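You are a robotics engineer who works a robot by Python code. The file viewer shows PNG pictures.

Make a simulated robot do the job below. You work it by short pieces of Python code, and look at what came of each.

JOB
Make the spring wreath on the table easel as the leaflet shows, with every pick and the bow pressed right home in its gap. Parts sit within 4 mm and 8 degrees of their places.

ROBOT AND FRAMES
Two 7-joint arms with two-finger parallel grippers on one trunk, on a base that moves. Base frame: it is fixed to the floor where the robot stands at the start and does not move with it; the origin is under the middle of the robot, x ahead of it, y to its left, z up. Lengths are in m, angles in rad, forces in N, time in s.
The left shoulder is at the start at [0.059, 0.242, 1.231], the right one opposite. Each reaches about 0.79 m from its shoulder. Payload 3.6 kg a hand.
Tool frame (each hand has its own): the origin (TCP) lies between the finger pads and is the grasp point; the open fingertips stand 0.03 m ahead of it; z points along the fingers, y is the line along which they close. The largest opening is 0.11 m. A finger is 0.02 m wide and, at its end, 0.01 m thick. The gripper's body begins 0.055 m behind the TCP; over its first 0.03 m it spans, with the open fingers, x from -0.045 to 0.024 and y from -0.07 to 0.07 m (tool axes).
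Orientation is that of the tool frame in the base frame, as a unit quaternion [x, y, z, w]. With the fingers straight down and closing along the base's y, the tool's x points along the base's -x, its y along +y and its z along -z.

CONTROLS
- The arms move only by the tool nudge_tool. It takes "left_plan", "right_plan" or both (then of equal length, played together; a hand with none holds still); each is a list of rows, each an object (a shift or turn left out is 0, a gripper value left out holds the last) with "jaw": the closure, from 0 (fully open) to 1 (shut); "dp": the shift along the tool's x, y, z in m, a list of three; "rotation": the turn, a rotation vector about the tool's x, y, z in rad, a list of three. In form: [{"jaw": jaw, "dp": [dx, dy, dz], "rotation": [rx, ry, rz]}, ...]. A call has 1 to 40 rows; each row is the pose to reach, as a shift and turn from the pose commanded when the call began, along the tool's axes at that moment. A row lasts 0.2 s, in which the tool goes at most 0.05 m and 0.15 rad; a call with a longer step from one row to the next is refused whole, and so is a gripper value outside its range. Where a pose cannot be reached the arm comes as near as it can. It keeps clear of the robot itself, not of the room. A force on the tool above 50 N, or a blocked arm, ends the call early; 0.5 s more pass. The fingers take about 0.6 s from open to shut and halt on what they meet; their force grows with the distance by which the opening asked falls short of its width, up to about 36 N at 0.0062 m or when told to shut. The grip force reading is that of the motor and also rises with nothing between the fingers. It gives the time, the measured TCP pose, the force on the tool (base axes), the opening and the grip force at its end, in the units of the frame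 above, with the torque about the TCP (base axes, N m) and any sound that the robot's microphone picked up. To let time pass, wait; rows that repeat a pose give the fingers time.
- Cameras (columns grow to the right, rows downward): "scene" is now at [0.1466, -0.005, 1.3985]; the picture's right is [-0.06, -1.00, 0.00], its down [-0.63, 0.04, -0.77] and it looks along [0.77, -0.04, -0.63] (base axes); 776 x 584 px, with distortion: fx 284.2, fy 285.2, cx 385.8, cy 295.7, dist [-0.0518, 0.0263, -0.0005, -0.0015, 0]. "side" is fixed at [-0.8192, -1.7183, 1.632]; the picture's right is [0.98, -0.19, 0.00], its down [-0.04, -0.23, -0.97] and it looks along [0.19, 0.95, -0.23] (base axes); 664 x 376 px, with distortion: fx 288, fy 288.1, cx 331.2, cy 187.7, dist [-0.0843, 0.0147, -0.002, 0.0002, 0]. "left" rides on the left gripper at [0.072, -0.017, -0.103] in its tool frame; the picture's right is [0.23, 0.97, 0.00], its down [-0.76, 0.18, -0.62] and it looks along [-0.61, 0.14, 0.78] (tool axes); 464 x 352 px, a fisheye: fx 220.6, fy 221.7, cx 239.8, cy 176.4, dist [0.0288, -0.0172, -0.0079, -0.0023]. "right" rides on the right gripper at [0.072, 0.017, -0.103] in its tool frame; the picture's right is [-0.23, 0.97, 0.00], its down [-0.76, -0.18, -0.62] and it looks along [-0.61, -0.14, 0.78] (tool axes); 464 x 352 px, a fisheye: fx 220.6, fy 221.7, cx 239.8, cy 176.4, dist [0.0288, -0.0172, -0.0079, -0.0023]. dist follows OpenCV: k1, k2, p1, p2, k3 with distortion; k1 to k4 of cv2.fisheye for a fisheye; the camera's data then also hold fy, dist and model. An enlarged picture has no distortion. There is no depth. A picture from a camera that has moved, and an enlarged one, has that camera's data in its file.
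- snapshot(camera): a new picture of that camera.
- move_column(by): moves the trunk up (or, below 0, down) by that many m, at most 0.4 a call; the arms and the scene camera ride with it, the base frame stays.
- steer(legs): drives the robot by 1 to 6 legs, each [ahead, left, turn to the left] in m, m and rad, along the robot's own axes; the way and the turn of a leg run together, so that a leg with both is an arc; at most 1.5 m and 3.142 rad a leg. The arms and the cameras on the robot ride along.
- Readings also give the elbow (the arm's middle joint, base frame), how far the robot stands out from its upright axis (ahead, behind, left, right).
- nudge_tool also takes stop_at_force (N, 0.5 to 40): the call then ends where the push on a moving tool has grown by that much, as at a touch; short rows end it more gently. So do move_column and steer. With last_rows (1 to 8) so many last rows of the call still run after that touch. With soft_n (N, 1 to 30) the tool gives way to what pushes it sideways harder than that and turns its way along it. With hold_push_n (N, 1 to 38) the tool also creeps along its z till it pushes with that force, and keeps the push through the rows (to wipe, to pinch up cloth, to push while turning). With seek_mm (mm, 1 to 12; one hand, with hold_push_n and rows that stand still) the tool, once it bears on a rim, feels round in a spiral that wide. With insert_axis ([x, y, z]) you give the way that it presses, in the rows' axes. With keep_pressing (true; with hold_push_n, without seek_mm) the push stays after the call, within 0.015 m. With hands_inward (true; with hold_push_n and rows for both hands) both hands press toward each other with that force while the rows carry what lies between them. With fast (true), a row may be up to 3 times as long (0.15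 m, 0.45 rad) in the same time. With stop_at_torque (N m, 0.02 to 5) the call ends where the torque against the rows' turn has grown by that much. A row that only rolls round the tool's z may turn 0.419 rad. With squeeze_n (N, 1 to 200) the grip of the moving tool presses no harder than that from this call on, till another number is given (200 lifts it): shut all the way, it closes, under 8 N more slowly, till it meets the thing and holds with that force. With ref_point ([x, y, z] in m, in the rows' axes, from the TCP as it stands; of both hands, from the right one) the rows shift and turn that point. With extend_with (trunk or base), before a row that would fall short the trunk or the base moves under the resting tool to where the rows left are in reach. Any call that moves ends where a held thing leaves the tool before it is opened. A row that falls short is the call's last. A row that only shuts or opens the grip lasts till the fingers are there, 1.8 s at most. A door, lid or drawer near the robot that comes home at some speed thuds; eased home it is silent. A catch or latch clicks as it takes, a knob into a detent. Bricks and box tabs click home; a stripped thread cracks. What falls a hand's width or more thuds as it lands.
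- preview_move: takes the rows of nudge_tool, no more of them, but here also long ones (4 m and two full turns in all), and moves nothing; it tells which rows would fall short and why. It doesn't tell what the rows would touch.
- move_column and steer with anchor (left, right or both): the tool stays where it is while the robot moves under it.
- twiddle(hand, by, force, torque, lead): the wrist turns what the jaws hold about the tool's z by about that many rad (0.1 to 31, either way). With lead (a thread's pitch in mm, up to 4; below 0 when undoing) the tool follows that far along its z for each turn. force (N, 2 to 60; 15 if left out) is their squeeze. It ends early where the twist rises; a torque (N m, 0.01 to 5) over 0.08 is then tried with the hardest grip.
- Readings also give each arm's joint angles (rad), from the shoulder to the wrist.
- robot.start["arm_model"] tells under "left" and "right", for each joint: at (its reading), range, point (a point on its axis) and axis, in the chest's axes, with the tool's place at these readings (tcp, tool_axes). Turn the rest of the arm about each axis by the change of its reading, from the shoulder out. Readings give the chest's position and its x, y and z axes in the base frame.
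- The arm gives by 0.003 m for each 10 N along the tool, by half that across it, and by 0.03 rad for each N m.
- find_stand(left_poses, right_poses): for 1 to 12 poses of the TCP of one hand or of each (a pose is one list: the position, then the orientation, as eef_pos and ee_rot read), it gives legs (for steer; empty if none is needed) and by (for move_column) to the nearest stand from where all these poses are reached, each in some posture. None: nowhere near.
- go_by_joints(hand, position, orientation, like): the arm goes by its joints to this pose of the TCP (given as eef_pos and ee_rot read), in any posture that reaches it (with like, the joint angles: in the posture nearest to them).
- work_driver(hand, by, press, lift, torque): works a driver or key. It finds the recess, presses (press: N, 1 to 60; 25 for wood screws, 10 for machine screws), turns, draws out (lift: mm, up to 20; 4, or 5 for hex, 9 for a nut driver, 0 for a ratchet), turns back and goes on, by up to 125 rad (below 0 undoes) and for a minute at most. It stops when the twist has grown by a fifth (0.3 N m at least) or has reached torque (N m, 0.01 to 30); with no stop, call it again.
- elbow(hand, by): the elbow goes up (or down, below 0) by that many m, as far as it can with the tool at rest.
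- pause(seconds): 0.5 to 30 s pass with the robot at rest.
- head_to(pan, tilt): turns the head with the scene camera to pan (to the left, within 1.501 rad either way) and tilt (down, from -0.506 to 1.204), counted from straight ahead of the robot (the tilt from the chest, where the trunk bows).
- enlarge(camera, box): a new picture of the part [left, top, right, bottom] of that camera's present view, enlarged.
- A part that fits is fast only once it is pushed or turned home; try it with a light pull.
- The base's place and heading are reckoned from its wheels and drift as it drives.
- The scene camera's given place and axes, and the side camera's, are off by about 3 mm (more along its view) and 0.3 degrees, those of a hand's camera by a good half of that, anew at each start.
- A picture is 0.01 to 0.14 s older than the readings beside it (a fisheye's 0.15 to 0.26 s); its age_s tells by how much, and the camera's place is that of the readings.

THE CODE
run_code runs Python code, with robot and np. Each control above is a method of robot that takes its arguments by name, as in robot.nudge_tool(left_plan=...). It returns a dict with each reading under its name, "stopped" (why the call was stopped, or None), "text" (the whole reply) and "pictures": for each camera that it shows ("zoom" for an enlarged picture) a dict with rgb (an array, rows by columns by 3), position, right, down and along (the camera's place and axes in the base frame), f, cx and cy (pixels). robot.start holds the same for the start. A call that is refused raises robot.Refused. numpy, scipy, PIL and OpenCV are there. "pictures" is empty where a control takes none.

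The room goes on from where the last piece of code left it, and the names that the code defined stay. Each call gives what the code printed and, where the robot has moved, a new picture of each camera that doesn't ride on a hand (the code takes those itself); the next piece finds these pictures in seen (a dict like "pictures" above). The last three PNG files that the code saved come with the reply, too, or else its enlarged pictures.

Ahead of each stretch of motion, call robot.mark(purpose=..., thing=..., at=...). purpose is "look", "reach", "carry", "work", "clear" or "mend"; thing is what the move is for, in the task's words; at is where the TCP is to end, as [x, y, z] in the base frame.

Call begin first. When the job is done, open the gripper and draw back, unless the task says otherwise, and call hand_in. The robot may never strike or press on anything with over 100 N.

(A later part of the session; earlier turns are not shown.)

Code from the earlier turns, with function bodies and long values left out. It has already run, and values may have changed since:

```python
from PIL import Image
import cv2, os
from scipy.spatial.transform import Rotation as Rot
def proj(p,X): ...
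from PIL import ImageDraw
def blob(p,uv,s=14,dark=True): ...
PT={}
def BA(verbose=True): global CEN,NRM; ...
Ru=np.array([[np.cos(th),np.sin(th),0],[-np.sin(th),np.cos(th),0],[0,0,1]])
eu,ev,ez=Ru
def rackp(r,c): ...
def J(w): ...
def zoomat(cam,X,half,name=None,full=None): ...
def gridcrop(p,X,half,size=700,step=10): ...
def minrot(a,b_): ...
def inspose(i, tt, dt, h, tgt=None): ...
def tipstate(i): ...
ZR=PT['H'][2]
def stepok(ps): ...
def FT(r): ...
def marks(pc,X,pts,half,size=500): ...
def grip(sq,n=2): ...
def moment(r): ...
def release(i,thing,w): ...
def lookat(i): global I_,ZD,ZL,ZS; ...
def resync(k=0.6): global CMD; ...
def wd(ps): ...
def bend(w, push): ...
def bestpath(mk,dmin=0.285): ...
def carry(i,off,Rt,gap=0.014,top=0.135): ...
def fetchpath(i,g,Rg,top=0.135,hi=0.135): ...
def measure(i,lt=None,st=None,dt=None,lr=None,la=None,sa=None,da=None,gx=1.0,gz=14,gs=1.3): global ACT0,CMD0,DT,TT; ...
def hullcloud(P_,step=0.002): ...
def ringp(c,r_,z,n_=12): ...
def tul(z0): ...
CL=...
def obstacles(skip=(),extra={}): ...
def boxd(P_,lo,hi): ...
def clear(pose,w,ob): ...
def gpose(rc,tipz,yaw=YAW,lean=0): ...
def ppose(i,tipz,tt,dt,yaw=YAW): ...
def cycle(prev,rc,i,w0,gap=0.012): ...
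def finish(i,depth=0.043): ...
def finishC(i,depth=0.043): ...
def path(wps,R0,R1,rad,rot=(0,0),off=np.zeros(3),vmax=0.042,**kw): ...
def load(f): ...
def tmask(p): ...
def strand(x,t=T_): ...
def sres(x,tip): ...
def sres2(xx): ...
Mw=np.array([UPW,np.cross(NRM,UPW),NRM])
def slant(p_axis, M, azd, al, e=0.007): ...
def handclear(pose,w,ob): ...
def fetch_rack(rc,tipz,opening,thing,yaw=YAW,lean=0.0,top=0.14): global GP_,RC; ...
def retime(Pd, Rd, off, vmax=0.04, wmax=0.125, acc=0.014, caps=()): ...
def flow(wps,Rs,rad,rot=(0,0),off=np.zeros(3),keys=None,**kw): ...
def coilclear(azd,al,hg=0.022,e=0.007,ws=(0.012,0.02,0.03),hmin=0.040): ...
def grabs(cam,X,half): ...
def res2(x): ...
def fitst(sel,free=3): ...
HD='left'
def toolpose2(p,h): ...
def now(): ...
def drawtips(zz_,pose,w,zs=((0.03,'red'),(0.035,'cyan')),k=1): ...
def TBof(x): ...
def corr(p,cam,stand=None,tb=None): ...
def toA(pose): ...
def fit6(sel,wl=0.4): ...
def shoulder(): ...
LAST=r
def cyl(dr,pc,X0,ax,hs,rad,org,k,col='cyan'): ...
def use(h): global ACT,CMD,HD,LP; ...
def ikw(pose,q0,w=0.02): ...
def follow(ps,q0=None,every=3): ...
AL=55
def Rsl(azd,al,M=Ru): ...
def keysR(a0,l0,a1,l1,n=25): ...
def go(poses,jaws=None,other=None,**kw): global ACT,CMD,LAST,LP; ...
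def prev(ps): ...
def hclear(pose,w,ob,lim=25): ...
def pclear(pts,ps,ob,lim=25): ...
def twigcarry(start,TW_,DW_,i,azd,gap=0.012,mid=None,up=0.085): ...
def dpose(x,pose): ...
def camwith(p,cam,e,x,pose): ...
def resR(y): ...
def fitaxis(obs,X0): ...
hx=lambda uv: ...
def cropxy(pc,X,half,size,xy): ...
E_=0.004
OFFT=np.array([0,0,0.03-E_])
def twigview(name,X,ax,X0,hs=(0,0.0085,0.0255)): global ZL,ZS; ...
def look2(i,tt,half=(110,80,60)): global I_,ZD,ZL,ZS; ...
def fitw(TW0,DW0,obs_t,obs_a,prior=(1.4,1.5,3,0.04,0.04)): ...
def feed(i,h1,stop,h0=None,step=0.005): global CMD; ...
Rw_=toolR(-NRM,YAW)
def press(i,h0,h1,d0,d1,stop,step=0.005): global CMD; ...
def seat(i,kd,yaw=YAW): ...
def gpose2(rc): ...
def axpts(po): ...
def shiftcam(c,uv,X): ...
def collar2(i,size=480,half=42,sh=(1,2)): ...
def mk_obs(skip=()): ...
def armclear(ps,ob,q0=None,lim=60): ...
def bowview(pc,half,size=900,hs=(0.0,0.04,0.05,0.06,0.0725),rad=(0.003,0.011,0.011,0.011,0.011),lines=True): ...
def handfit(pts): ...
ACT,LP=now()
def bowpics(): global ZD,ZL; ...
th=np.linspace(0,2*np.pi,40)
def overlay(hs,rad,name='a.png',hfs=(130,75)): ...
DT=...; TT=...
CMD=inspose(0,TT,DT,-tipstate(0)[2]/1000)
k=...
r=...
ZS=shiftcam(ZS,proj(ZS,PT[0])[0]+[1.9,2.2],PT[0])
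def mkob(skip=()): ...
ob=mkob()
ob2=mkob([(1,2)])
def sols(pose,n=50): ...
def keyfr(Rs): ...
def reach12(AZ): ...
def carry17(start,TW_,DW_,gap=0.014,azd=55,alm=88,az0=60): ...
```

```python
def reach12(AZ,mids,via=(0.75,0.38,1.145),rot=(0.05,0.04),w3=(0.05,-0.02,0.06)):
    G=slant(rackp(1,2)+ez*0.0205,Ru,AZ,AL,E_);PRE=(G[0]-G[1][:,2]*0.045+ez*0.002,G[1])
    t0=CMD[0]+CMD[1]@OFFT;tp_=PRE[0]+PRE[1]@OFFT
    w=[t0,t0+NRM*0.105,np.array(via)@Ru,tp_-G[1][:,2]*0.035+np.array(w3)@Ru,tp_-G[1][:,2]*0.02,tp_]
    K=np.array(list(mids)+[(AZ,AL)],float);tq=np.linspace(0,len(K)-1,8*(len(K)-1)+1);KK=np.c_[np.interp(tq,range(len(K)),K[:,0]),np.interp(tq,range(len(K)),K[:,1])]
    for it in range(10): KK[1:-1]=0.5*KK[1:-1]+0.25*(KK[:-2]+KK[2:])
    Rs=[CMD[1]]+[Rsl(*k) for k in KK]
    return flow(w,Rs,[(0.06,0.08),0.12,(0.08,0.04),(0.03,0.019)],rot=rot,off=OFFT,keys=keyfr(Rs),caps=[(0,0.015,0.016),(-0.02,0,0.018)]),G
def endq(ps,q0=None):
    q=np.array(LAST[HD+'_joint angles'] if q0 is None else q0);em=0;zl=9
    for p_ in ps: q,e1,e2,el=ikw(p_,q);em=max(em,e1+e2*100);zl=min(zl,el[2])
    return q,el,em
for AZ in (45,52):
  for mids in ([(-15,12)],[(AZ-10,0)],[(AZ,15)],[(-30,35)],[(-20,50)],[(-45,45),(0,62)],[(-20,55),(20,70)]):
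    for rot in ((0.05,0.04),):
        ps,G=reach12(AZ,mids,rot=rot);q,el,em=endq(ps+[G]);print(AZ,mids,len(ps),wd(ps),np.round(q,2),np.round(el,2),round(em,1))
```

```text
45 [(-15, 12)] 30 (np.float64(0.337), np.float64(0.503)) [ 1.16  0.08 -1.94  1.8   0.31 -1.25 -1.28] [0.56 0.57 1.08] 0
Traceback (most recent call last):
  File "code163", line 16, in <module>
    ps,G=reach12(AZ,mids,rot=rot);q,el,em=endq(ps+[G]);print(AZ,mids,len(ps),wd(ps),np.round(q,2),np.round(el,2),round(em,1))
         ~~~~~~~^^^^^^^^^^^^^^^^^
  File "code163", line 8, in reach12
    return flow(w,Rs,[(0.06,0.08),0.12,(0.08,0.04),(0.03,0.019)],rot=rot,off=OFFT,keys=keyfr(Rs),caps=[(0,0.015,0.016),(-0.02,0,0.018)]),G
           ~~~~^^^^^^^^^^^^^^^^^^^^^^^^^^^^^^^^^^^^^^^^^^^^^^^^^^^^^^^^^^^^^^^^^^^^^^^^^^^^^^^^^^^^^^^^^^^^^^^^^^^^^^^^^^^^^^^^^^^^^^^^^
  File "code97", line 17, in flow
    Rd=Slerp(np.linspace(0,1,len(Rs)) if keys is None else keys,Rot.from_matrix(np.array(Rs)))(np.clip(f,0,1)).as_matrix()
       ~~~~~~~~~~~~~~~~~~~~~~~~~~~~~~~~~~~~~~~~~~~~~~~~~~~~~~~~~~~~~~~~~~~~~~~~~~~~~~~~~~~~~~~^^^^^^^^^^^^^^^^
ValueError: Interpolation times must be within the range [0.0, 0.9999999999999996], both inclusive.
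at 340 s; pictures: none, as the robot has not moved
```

```python
def keyfr(Rs):
    ang=np.array([0]+[Rot.from_matrix(a.T@b_).magnitude()+1e-9 for a,b_ in zip(Rs,Rs[1:])]);k=np.cumsum(ang)/np.sum(ang);k[-1]=1.0;return k
for AZ in (45,52):
  for mids in ([(-15,12)],[(AZ-10,0)],[(AZ,15)],[(-30,35)],[(-20,50)],[(-45,45),(0,62)],[(-20,55),(20,70)]):
        ps,G=reach12(AZ,mids);q,el,em=endq(ps+[G]);print(AZ,mids,len(ps),wd(ps),np.round(q,2),np.round(el,2),round(em,1))
```

```text
45 [(-15, 12)] 30 (np.float64(0.337), np.float64(0.503)) [ 1.16  0.08 -1.94  1.8   0.31 -1.25 -1.28] [0.56 0.57 1.08] 0
45 [(35, 0)] 34 (np.float64(0.343), np.float64(0.503)) [ 0.94  0.14 -1.73  1.8   0.26 -1.23 -1.56] [0.52 0.59 1.03] 0
45 [(45, 15)] 33 (np.float64(0.343), np.float64(0.503)) [ 0.97  0.13 -1.75  1.8   0.27 -1.24 -1.53] [0.53 0.58 1.04] 0
45 [(-30, 35)] 29 (np.float64(0.33), np.float64(0.503)) [ 1.28  0.02 -2.06  1.8   0.33 -1.26 -1.12] [0.57 0.55 1.11] 0
45 [(-20, 50)] 29 (np.float64(0.325), np.float64(0.503)) [ 1.36 -0.02 -2.15  1.8   0.35 -1.26 -1.  ] [0.58 0.54 1.13] 0
45 [(-45, 45), (0, 62)] 30 (np.float64(0.321), np.float64(0.503)) [ 1.44 -0.08 -2.23  1.8   0.37 -1.25 -0.88] [0.59 0.52 1.15] 0
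45 [(-20, 55), (20, 70)] 30 (np.float64(0.312), np.float64(0.503)) [ 1.52 -0.15 -2.31  1.8   0.39 -1.25 -0.75] [0.59 0.5  1.18] 0
52 [(-15, 12)] 31 (np.float64(0.336), np.float64(0.503)) [ 1.06  0.17 -1.82  1.8   0.27 -1.07 -1.59] [0.54 0.59 1.06] 0
52 [(42, 0)] 35 (np.float64(0.345), np.float64(0.503)) [ 0.81  0.19 -1.56  1.8   0.29 -1.06 -1.92] [0.49 0.6  1.01] 0
52 [(52, 15)] 34 (np.float64(0.345), np.float64(0.503)) [ 0.86  0.19 -1.6   1.8   0.28 -1.06 -1.87] [0.5  0.6  1.02] 0
52 [(-30, 35)] 30 (np.float64(0.327), np.float64(0.503)) [ 1.2   0.12 -1.96  1.8   0.26 -1.07 -1.39] [0.56 0.58 1.09] 0
52 [(-20, 50)] 30 (np.float64(0.321), np.float64(0.503)) [ 1.3   0.07 -2.07  1.8   0.26 -1.07 -1.24] [0.58 0.57 1.12] 0
52 [(-45, 45), (0, 62)] 31 (np.float64(0.315), np.float64(0.503)) [ 1.4   0.01 -2.18  1.8   0.26 -1.08 -1.07] [0.59 0.55 1.14] 0
52 [(-20, 55), (20, 70)] 31 (np.float64(0.307), np.float64(0.503)) [ 1.51 -0.07 -2.29  1.8   0.25 -1.09 -0.89] [0.59 0.53 1.17] 0
at 340 s; pictures: none, as the robot has not moved
```

```python
AZ=50
PSL,G=reach12(AZ,[(-25,55),(20,70)],via=(0.78,0.38,1.16),w3=(0.04,0.0,0.06));TW_=G[1].T@(-ez*(0.0205+0.029))+OFFT;DW_=G[1].T@(-ez)
print(len(PSL),stepok(PSL),wd(PSL),[(k,hclear(p_,0.035,ob,35)) for k,p_ in enumerate(PSL) if hclear(p_,0.035,ob,35)])
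cs=carry17(G,TW_,DW_,az0=AZ);G7=slant(PT[17]+NRM*0.008,Mw,55,AL,E_);bk=(G7[0]-G7[1][:,2]*0.07,G7[1])
tw=(CL['T']-[0,0,0.0205])[::10];tw=np.vstack([tw,np.c_[np.zeros((20,2)),np.linspace(-0.05,0,20)]])@Ru@G[1]+OFFT
print(len(cs),wd(cs),[(k,hclear(p_,0.013,ob2)) for k,p_ in enumerate(cs) if hclear(p_,0.013,ob2)],pclear(tw,cs,ob2,40))
print('arm',armclear(PSL+[G]+cs+[G7,bk],ob,lim=70));q=follow(PSL+[G]+cs+[G7,bk],every=3)
print(prev(PSL+[G]));print(prev(PSL[1::2]+[G]+cs[1::2]+[G7,bk]))
```

```text
31 (np.float64(0.0389), 0.122) (np.float64(0.307), np.float64(0.503)) [(0, {0: -0.0}), (1, {0: 17.3}), (21, {7: 31.7}), (26, {(1, 2): 27.6}), (27, {(1, 2): 18.3}), (28, {(1, 2): 21.3}), (29, {(1, 2): 19.2}), (30, {(1, 2): 16.6})]
32 (np.float64(0.332), np.float64(0.485)) [] {'wreath': (24.5, 31)}
arm {8: (45, 31), 7: (35, 31), 10: (68, 30), 9: (53, 31)}
0 [ 1.81  0.95 -1.58  1.36  1.96 -1.62 -0.66] 0.0 0.0 elbow [0.49 0.81 1.27] tcp [0.835 0.72  1.134]
3 [ 1.99  0.99 -1.59  1.5   2.1  -1.83 -0.5 ] 0.0 0.0 elbow [0.48 0.82 1.3 ] tcp [0.8   0.701 1.207]
6 [ 2.04  0.81 -1.65  1.73  2.01 -1.9  -0.31] 0.0 0.0 elbow [0.51 0.78 1.33] tcp [0.784 0.592 1.208]
9 [ 2.05  0.59 -1.72  1.82  1.91 -1.99 -0.28] 0.0 0.0 elbow [0.55 0.72 1.34] tcp [0.776 0.511 1.197]
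12 [ 2.05  0.38 -1.79  1.85  1.83 -2.09 -0.3 ] 0.0 0.0 elbow [0.57 0.66 1.35] tcp [0.766 0.445 1.183]
15 [ 2.01  0.23 -1.84  1.93  1.68 -2.15 -0.36] 0.0 0.0 elbow [0.58 0.61 1.34] tcp [0.746 0.389 1.16 ]
18 [ 1.9   0.24 -1.88  2.13  1.28 -2.03 -0.47] 0.0 0.0 elbow [0.59 0.62 1.31] tcp [0.716 0.348 1.128]
21 [ 1.84  0.27 -2.02  2.25  0.81 -1.76 -0.62] 0.0 0.0 elbow [0.6  0.63 1.28] tcp [0.679 0.315 1.085]
24 [ 1.82  0.21 -2.14  2.25  0.54 -1.36 -0.81] 0.0 0.0 elbow [0.6  0.61 1.27] tcp [0.633 0.274 1.032]
27 [ 1.65  0.05 -2.23  2.13  0.4  -1.29 -0.86] 0.0 0.0 elbow [0.6  0.56 1.22] tcp [0.579 0.236 0.952]
30 [ 1.55 -0.01 -2.27  2.01  0.34 -1.27 -0.85] 0.0 0.0 elbow [0.6  0.55 1.19] tcp [0.578 0.22  0.915]
33 [ 1.56 -0.08 -2.26  1.86  0.34 -1.15 -0.88] 0.0 0.0 elbow [0.59 0.52 1.19] tcp [0.602 0.191 0.908]
36 [ 1.74 -0.04 -2.17  2.01  0.51 -1.17 -0.91] 0.0 0.0 elbow [0.6  0.53 1.25] tcp [0.604 0.193 0.979]
39 [ 1.98  0.15 -2.08  2.13  0.57 -1.   -1.  ] 0.0 0.0 elbow [0.59 0.59 1.33] tcp [0.647 0.225 1.08 ]
42 [ 2.11  0.41 -2.07  2.12  0.43 -0.74 -1.12] 0.0 0.0 elbow [0.56 0.67 1.36] tcp [0.706 0.277 1.163]
45 [ 2.05  0.81 -2.01  2.17  0.11 -0.47 -1.22] 0.0 0.0 elbow [0.51 0.78 1.32] tcp [0.738 0.378 1.207]
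48 [ 1.65  1.22 -1.63  2.11 -0.22  0.04 -1.42] 0.0 0.0 elbow [0.43 0.85 1.24] tcp [0.74  0.496 1.204]
51 [ 1.56  1.46 -1.5   2.   -0.41  0.45 -1.55] 0.0 0.0 elbow [0.35 0.88 1.24] tcp [0.729 0.606 1.204]
54 [ 1.57  1.69 -1.5   1.93 -0.58  0.75 -1.71] 0.0 0.0 elbow [0.28 0.89 1.25] tcp [0.69  0.706 1.192]
57 [ 1.58  1.87 -1.58  1.79 -0.61  1.04 -2.04] 0.0 0.0 elbow [0.23 0.88 1.25] tcp [0.637 0.8   1.162]
60 [ 1.57  1.73 -1.84  1.56 -0.41  1.05 -2.42] 0.0 0.0 elbow [0.27 0.89 1.24] tcp [0.656 0.83  1.074]
63 [ 1.53  1.63 -1.93  1.47 -0.27  1.04 -2.57] 0.0 0.0 elbow [0.3  0.89 1.23] tcp [0.673 0.83  1.037]
65 [ 1.41  1.59 -1.95  1.25 -0.21  1.26 -2.79] 0.0 0.0 elbow [0.31 0.88 1.23] tcp [0.649 0.877 1.01 ]
every row is in reach
every row is in reach
at 340 s; pictures: scene, side
```

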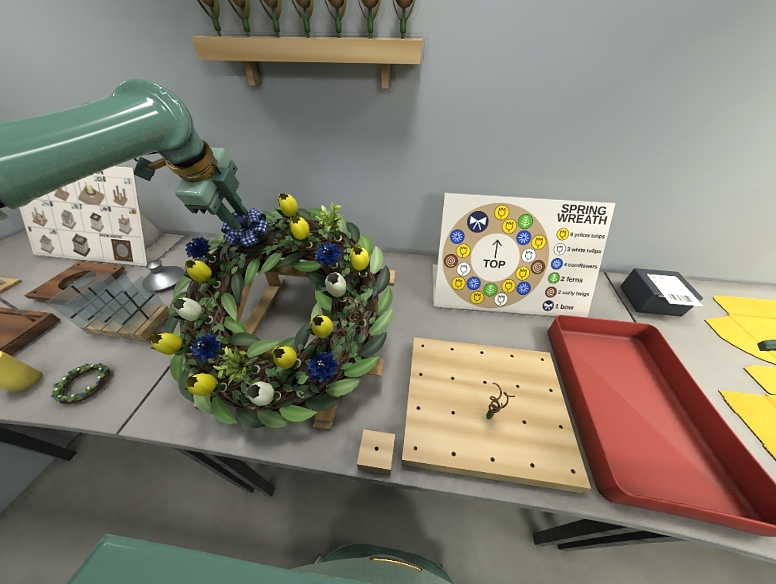

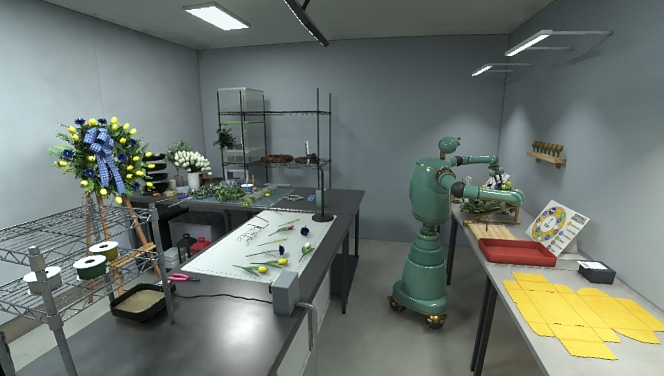

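```python
G=slant(rackp(1,2)+ez*0.0205,Ru,AZ,AL,E_);PRE=(G[0]-G[1][:,2]*0.075+ez*0.012,G[1])
t0=CMD[0]+CMD[1]@OFFT;tp_=PRE[0]+PRE[1]@OFFT
w=[t0,t0+NRM*0.105,np.array([0.78,0.38,1.16])@Ru,tp_+np.array([0.015,0.025,0.075])@Ru,tp_]
K=np.array([(-25,55),(20,70),(AZ,AL)],float);tq=np.linspace(0,2,17);KK=np.c_[np.interp(tq,range(3),K[:,0]),np.interp(tq,range(3),K[:,1])]
for it in range(10): KK[1:-1]=0.5*KK[1:-1]+0.25*(KK[:-2]+KK[2:])
Rs=[CMD[1]]+[Rsl(*k) for k in KK]
PSL=flow(w,Rs,[(0.06,0.08),0.12,(0.08,0.06)],rot=(0.05,0.0),off=OFFT,keys=keyfr(Rs),caps=[(0,0.015,0.016)]);PSL+=[PSL[-1]]
print(len(PSL),stepok(PSL),wd(PSL),[(k,hclear(p_,0.035,ob,35)) for k,p_ in enumerate(PSL) if hclear(p_,0.035,ob,35)],armclear(PSL,ob,lim=70),armclear(PSL+[G],ob,lim=70),endq(PSL),endq(PSL+[G]))
pv=prev(PSL+[G]);print(pv)
if pv.startswith('every') and endq(PSL+[G])[1][2]>1.14 and stepok(PSL)[1]<0.145:
    robot.mark(purpose='reach',thing='curly twig',at=[float(x) for x in G[0]]);RC=(1,2)
    r=go(PSL,[None]*3+[J(0.035)]*(len(PSL)-3));print('elbow',Ru@np.array(r['left_elbow']))
    Image.fromarray(LP['rgb']).resize((928,704),Image.BICUBIC).save('a.png');zoomat('side',np.array([0.62,0.42,1.03])@Ru,(56,32),name='b.png');zoomat('scene',PT[0]+NRM*0.03,(65,49),name='c.png')
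```

```text
31 (np.float64(0.039), 0.122) (np.float64(0.284), np.float64(0.503)) [(0, {0: -0.0}), (1, {0: 17.3}), (28, {(1, 2): 31.8}), (29, {(1, 2): 31.7}), (30, {(1, 2): 31.7})] {} {9: (60, 31), 8: (53, 31), 7: (38, 31)} (array([ 1.6447,  0.0067, -2.2867,  2.1545,  0.3944, -1.3641, -0.766 ]), array([0.6005, 0.5505, 1.2163]), 0) (array([ 1.5432, -0.1237, -2.3305,  1.8037,  0.2914, -1.1358, -0.7966]), array([0.5906, 0.5111, 1.1844]), 0)
every row is in reach
t 346.2 rows 31 stopped None err [ 3.3 -2.2  1. ] [-6.1  0.4  2.9] F [-0.5, 0.3, 0.0] T [-0.02, 0.07, -0.01] w 0.0353 0.1 q [1.613, 0.033, -2.258, 2.143, 0.387, -1.354, -0.812] ["left joints allow a turn about the tool's z of: [2.793, -4.363]"]
elbow [0.5985 0.5622 1.209 ]
at 346 s; pictures: scene, side, a.png, b.png, c.png
```

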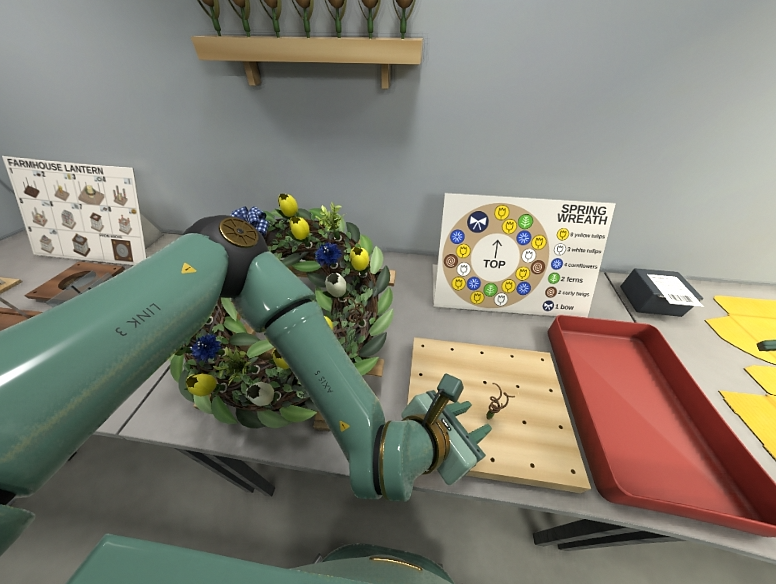

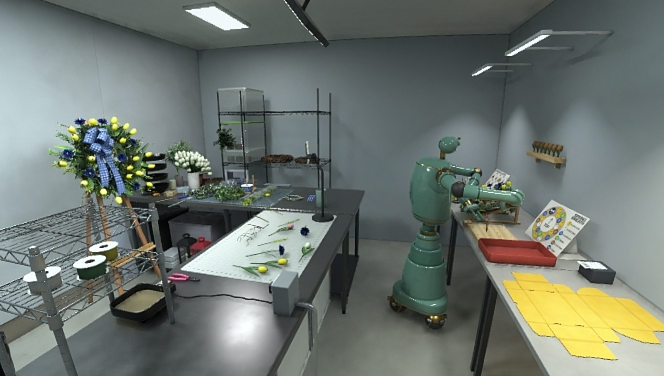

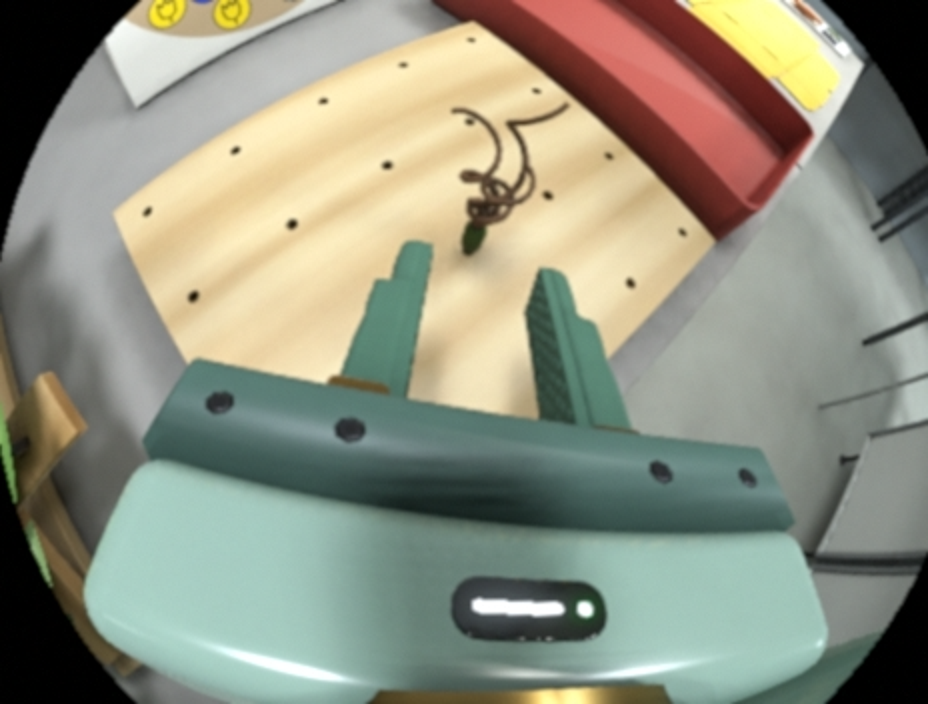

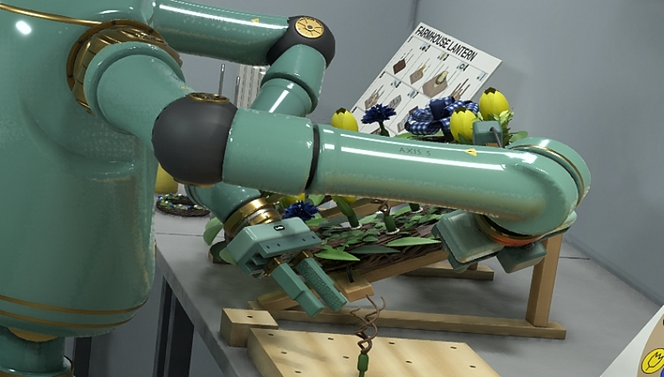

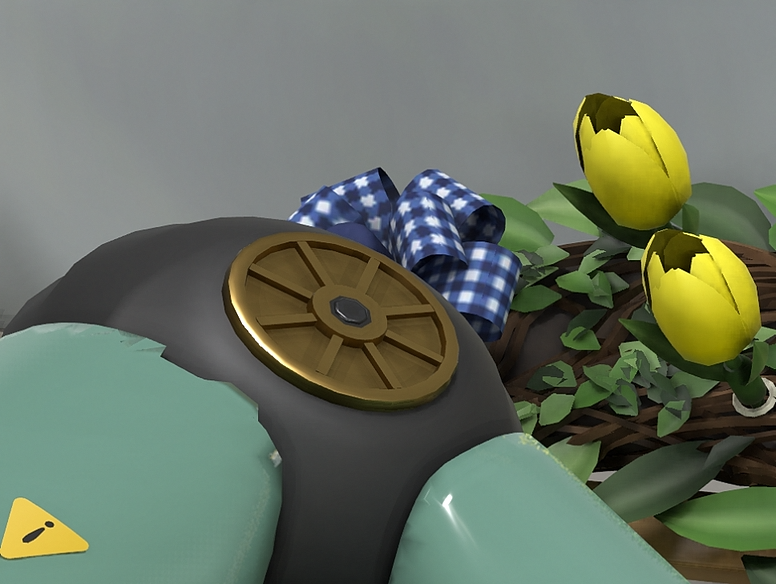

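```python
HO=[]
for rc in ((2,0),(3,0),(2,1),(3,1),(2,2),(3,2),(1,3),(0,3),(1,4),(0,4),(3,3)):
    p=zoomat('left',rackp(*rc),30,full=LP);pc=corr(p,'left');uv=proj(pc,rackp(*rc))[0];dist=np.linalg.norm(rackp(*rc)-pc['position']);k=p['f']/dist/1000
    g_=cv2.GaussianBlur(p['rgb'].astype(float).sum(2),(0,0),3);s_=int(k*9);u_,v_=int(uv[0]),int(uv[1]);cr=g_[max(0,v_-s_):v_+s_,max(0,u_-s_):u_+s_];j=np.unravel_index(cr.argmin(),cr.shape)
    b_=np.array([max(0,u_-s_)+j[1],max(0,v_-s_)+j[0]])
    for it in range(2): b_=blob(p,b_,s=int(k*6.5))
    HO.append((rc,p,b_,k));print(rc,np.round((b_-uv)/k,1),round(k,1))
ZFraw=zoomat('left',ACT[0]+ACT[1][:,2]*0.04,60,full=LP);ZF=corr(ZFraw,'left');im=drawtips(ZF,ACT,0.0367,zs=((0.03,'red'),),k=2);dr=ImageDraw.Draw(im);cyl(dr,ZF,rackp(1,2),ez,(0,0.0085,0.0255),(0.003,0.006,0.006),np.zeros(2),2,'cyan');im.save('a.png')
ZS=corr(zoomat('scene',ACT[0]+ACT[1][:,2]*0.06,(65,49)),'scene');ZS=shiftcam(ZS,blob(ZS,proj(ZS,rackp(1,3))[0],24),rackp(1,3));im=drawtips(ZS,ACT,0.0367,zs=((0.03,'red'),),k=2);dr=ImageDraw.Draw(im);cyl(dr,ZS,rackp(1,2),ez,(0,0.0085,0.0255),(0.003,0.006,0.006),np.zeros(2),2,'cyan');im.save('b.png')
ZD=corr(zoomat('side',ACT[0]+ACT[1][:,2]*0.06,(28,16)),'side');im=drawtips(ZD,ACT,0.0367,zs=((0.03,'red'),),k=2);dr=ImageDraw.Draw(im);cyl(dr,ZD,rackp(1,2),ez,(0,0.0085,0.0255),(0.003,0.006,0.006),np.zeros(2),2,'cyan');im.save('c.png')
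```

```text
(2, 0) [ 4.4 -1.1] 3.9
(3, 0) [7.1 1.1] 2.2
(2, 1) [1.8 0.3] 4.9
(3, 1) [3.4 2.2] 3.0
(2, 2) [-0.3  1.1] 4.8
(3, 2) [1.1 2.9] 3.1
(1, 3) [-3.2  0.3] 5.1
(0, 3) [-4.6 -1.3] 5.3
(1, 4) [-5.   1.1] 3.7
(0, 4) [-6.6 -0.4] 3.8
(3, 3) [-1.   3.5] 2.8
shift [-0.0135  2.6547]
at 346 s; pictures: a.png, b.png, c.png
```

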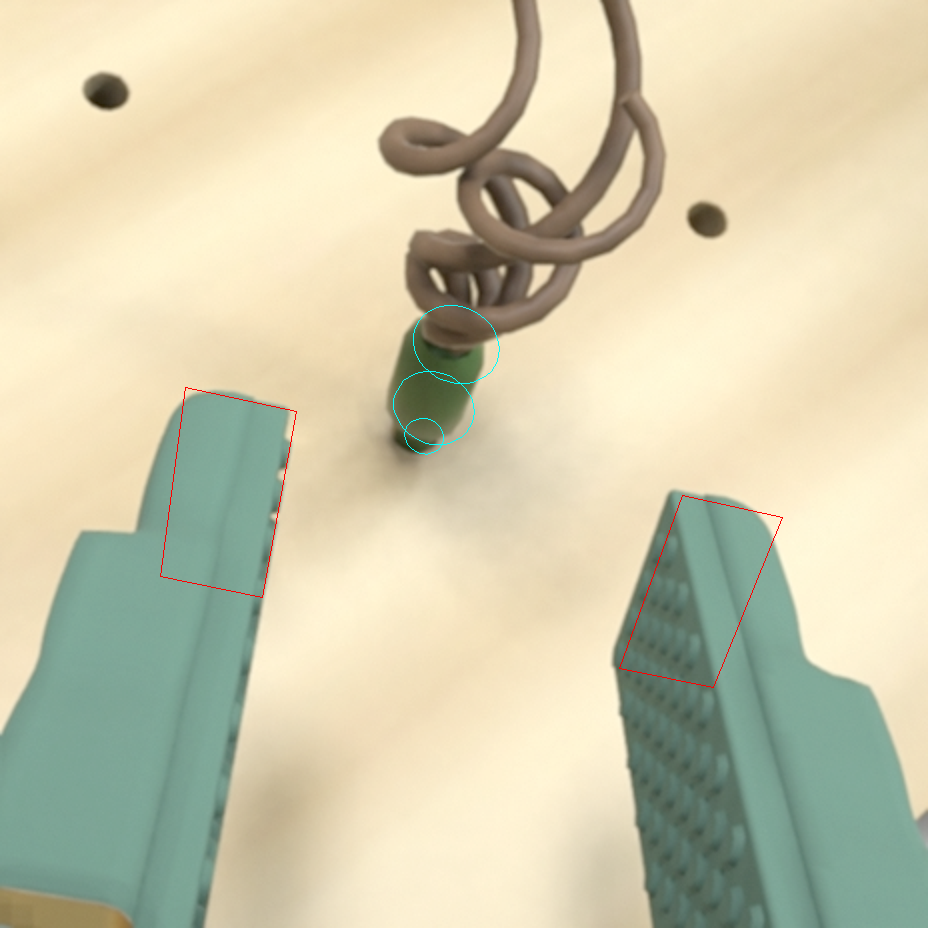

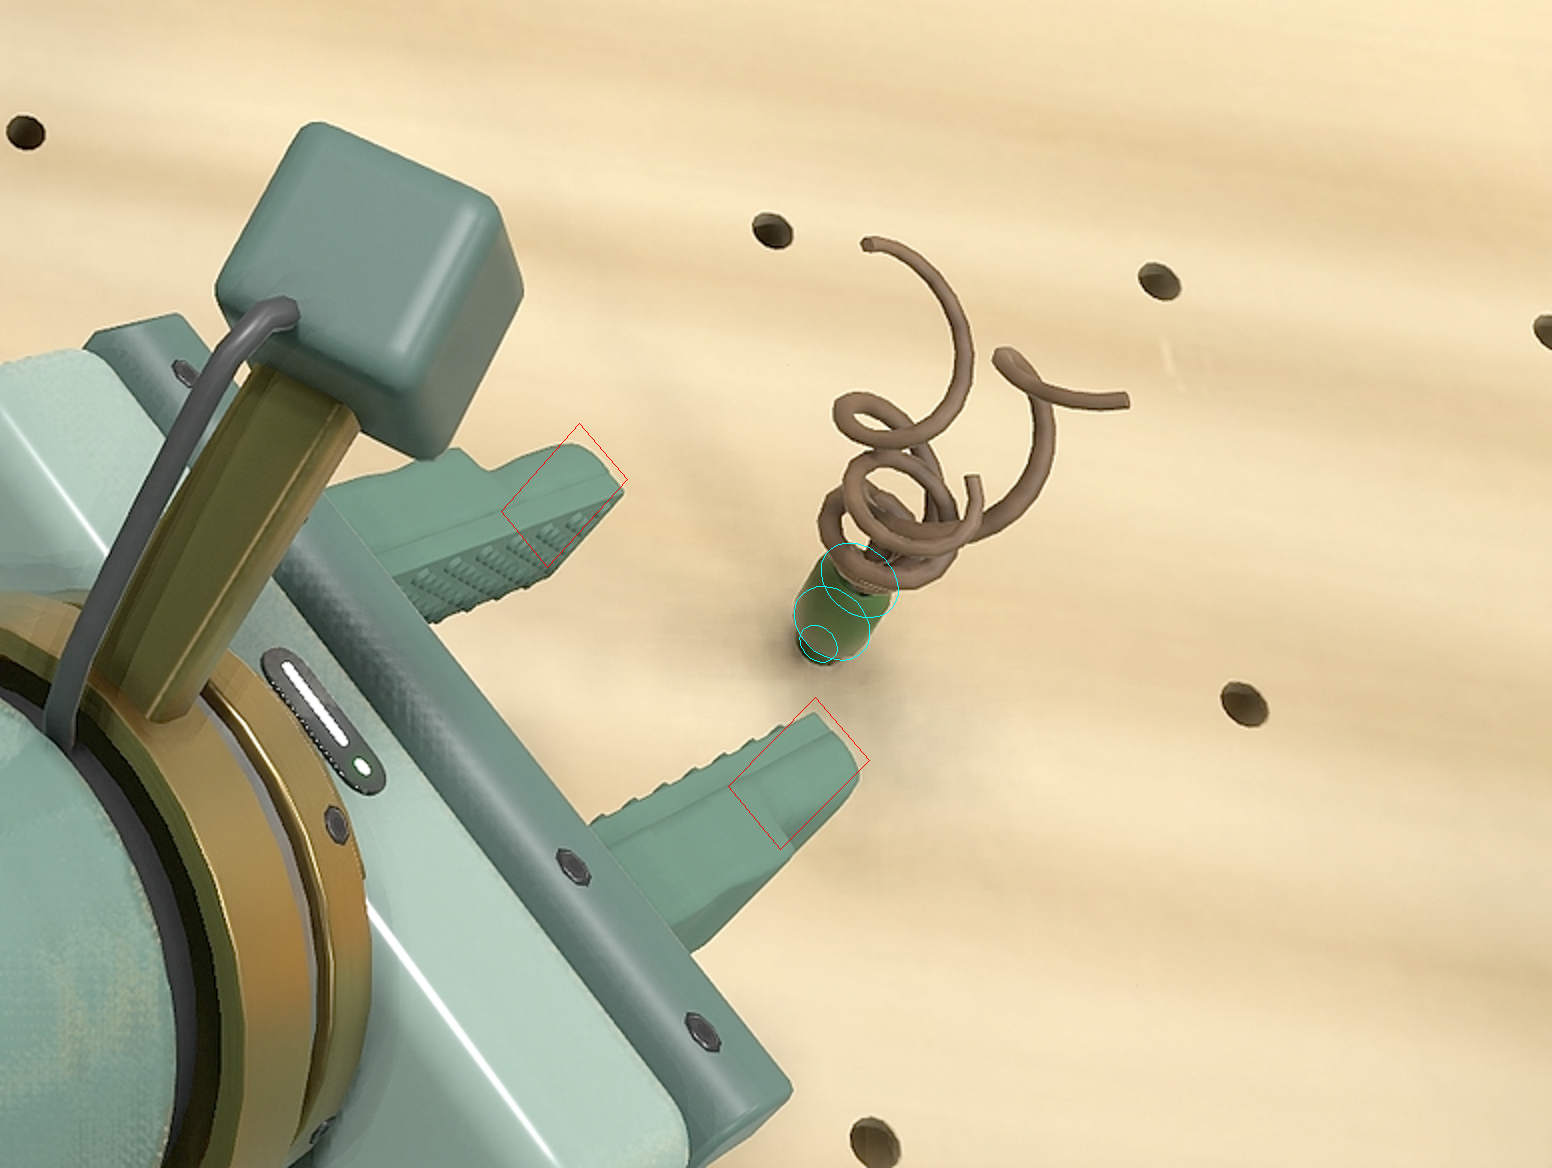

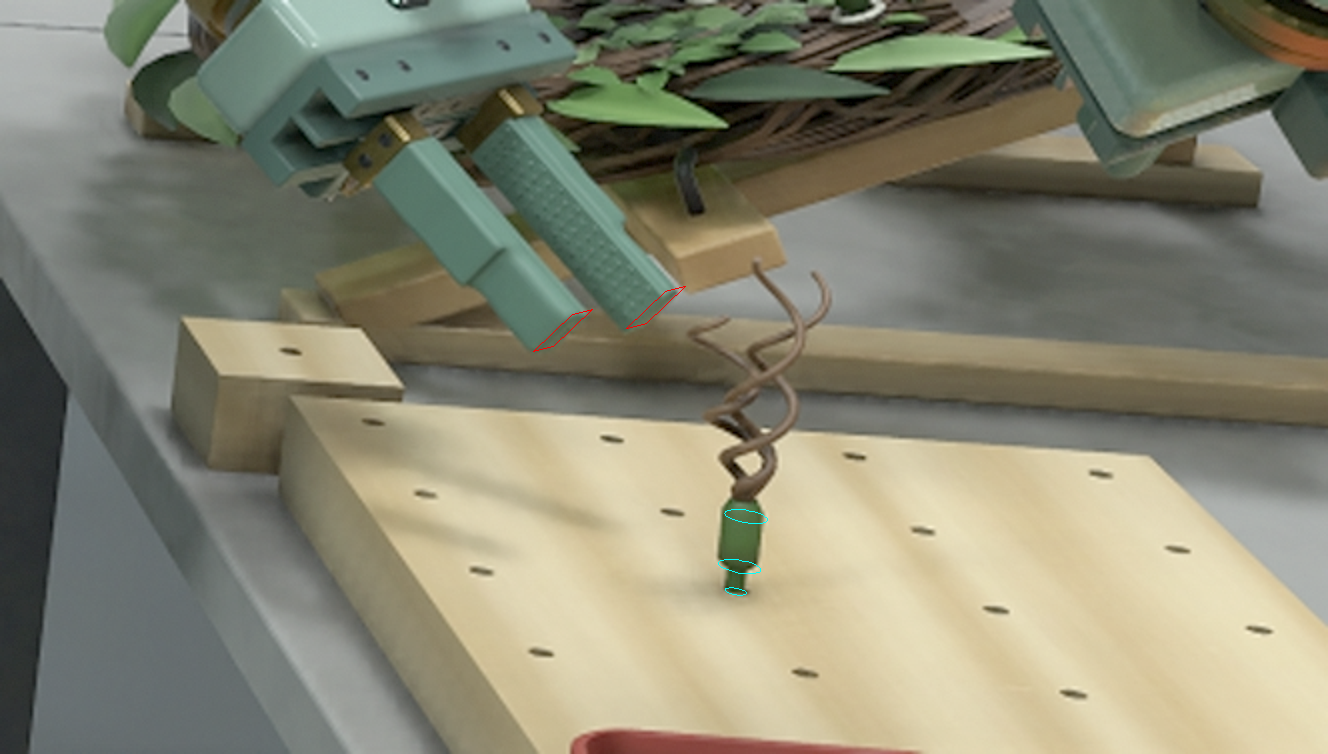

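```python
XH=np.r_[Ru.T@np.array([-1.5,0,-0.3]),0,0,0]
GA=rackp(1,2)+ez*0.0215-eu*0.0005;G=slant(GA,Ru,AZ,AL,E_);Gc=(G[0]-XH[:3]*1e-3-0.15*(ACT[0]-CMD[0]),G[1])
ps=flow([CMD[0],Gc[0]-G[1][:,2]*0.035,Gc[0]],[CMD[1],Gc[1]],[(0.03,0.02)],vmax=0.02,caps=[(-0.02,0,0.012)]);ps+=[ps[-1]]*2;print(len(ps),prev(ps),armclear(ps,ob,lim=70))
r=go(ps);print('elbow',Ru@np.array(r['left_elbow']))
twigview('a.png',GA,ez,rackp(1,2),hs=(0,0.0095,0.028));print('grip point in tool',ACT[1].T@(GA-ACT[0]-XH[:3]*1e-3)*1000)
def sidecrop(X,half,name,pose,w,X0=None,ax=ez,hs=(),rad=()):
    global ZD
    ZD=corr(zoomat('side',X,(28,16)),'side');im,(u0,v0,k)=gridcrop(ZD,X,half,size=840,step=20);dr=ImageDraw.Draw(im);f,Rm=dpose(XH,pose)
    if X0 is not None: cyl(dr,ZD,X0,ax,hs,rad,np.array([u0,v0]),k,'cyan')
    for sy in(-1,1):
        a=(proj(ZD,np.array([f(pose[0]+pose[1]@np.array(c)) for c in((.01,sy*w/2,0.0),(.01,sy*w/2,.03),(-.01,sy*w/2,.03),(-.01,sy*w/2,0))]))-[u0,v0]+.5)*k;dr.line([tuple(q_) for q_ in a],fill='red')
    im.save(name)
sidecrop(GA,70,'b.png',ACT,0.0367,rackp(1,2),ez,(0,0.0095,0.028),(0.003,0.006,0.006))
```

```text
9 every row is in reach {8: (48, 8), 7: (36, 6), 9: (56, 8)}
t 348.1 rows 9 stopped None err [ 3.8 -1.3  1. ] [-5.3  0.6  4. ] F [0.2, 0.5, 0.6] T [-0.02, -0.04, -0.03] w 0.0353 0.0 q [1.487, -0.068, -2.26, 1.799, 0.286, -1.124, -0.902] ["left joints allow a turn about the tool's z of: [2.618, -3.84]"]
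elbow [0.5896 0.5343 1.1694]
grip point in tool [-2.4348  1.9548 24.0837]
at 348 s; pictures: scene, side, a.png, b.png
```

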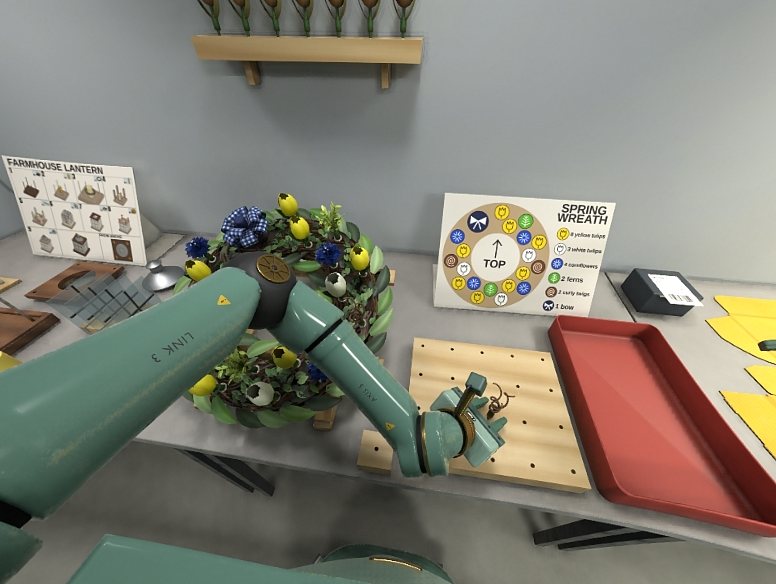

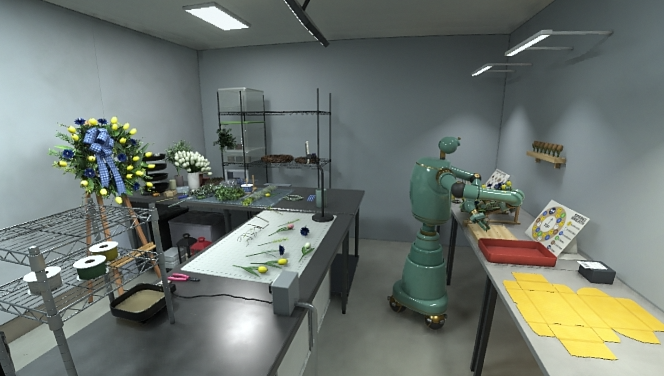

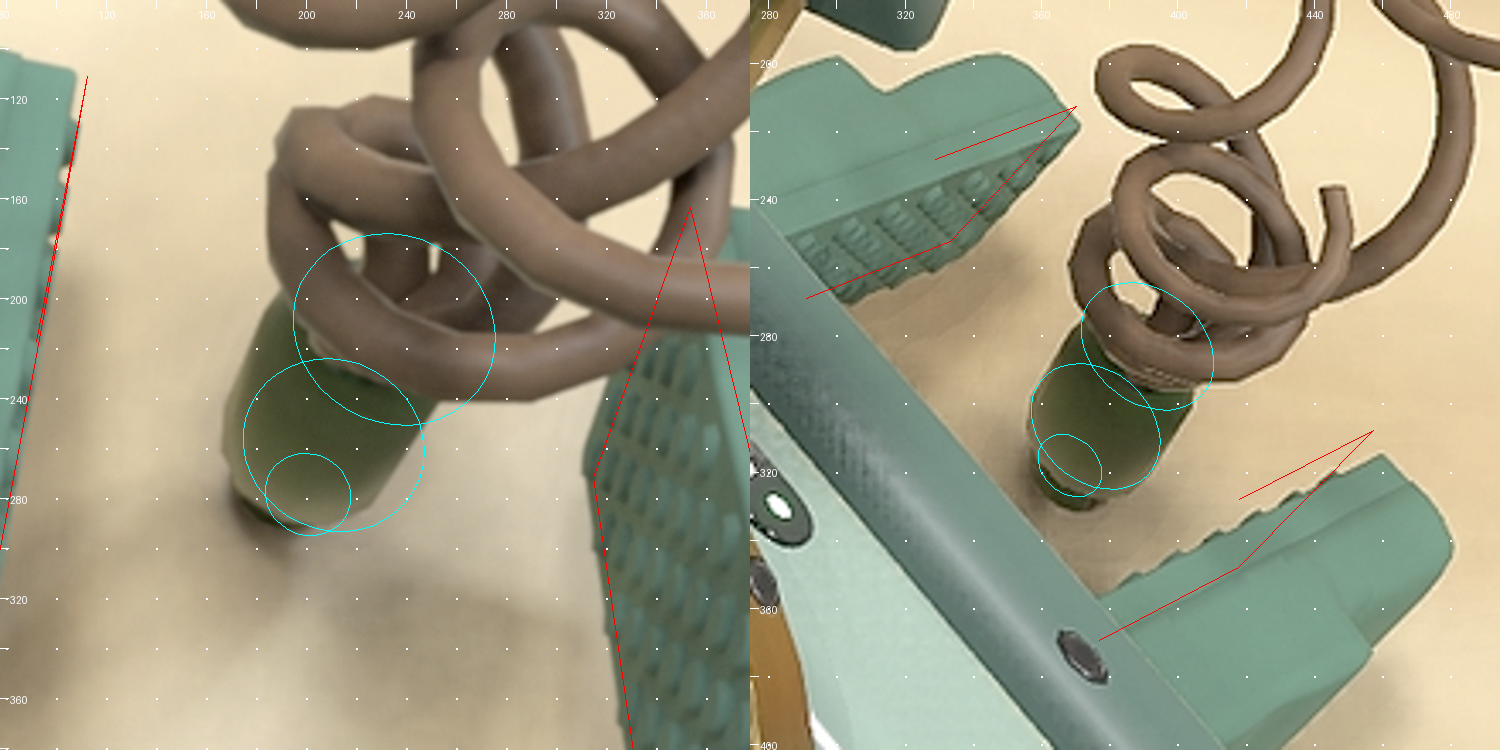

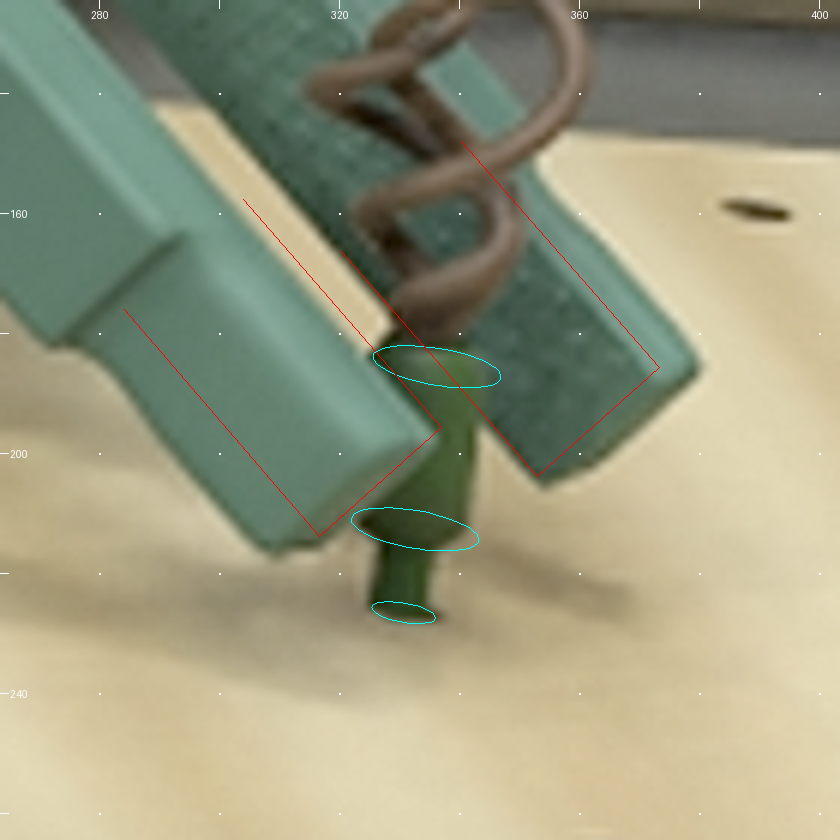

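```python
p_=(CMD[0]+CMD[1]@np.array([-0.0026,0.0009,-0.0012]),CMD[1]);r=go([p_]*4,[None,1.0,1.0,1.0],squeeze_n=30)
XH=np.r_[Ru.T@np.array([-2.2,-0.8,-0.5]),0,0,0];print('grip point in tool',ACT[1].T@(GA-ACT[0]-XH[:3]*1e-3)*1000)
twigview('a.png',GA,ez,rackp(1,2),hs=(0,0.0095,0.028));sidecrop(GA,70,'b.png',ACT,0.012,rackp(1,2),ez,(0,0.0095,0.028),(0.003,0.006,0.006));LPG=LP
```

```text
t 349.6 rows 4 stopped None err [ 3.1 -0.5  1. ] [-2.5  0.8  5. ] F [1.6, 0.6, 0.2] T [0.02, -0.09, 0.05] w 0.0105 25.6 q [1.48, -0.068, -2.262, 1.805, 0.29, -1.138, -0.902] ["left joints allow a turn about the tool's z of: [2.618, -3.84]"]
grip point in tool [ 0.9342 -0.0132 25.9966]
at 350 s; pictures: scene, side, a.png, b.png
```

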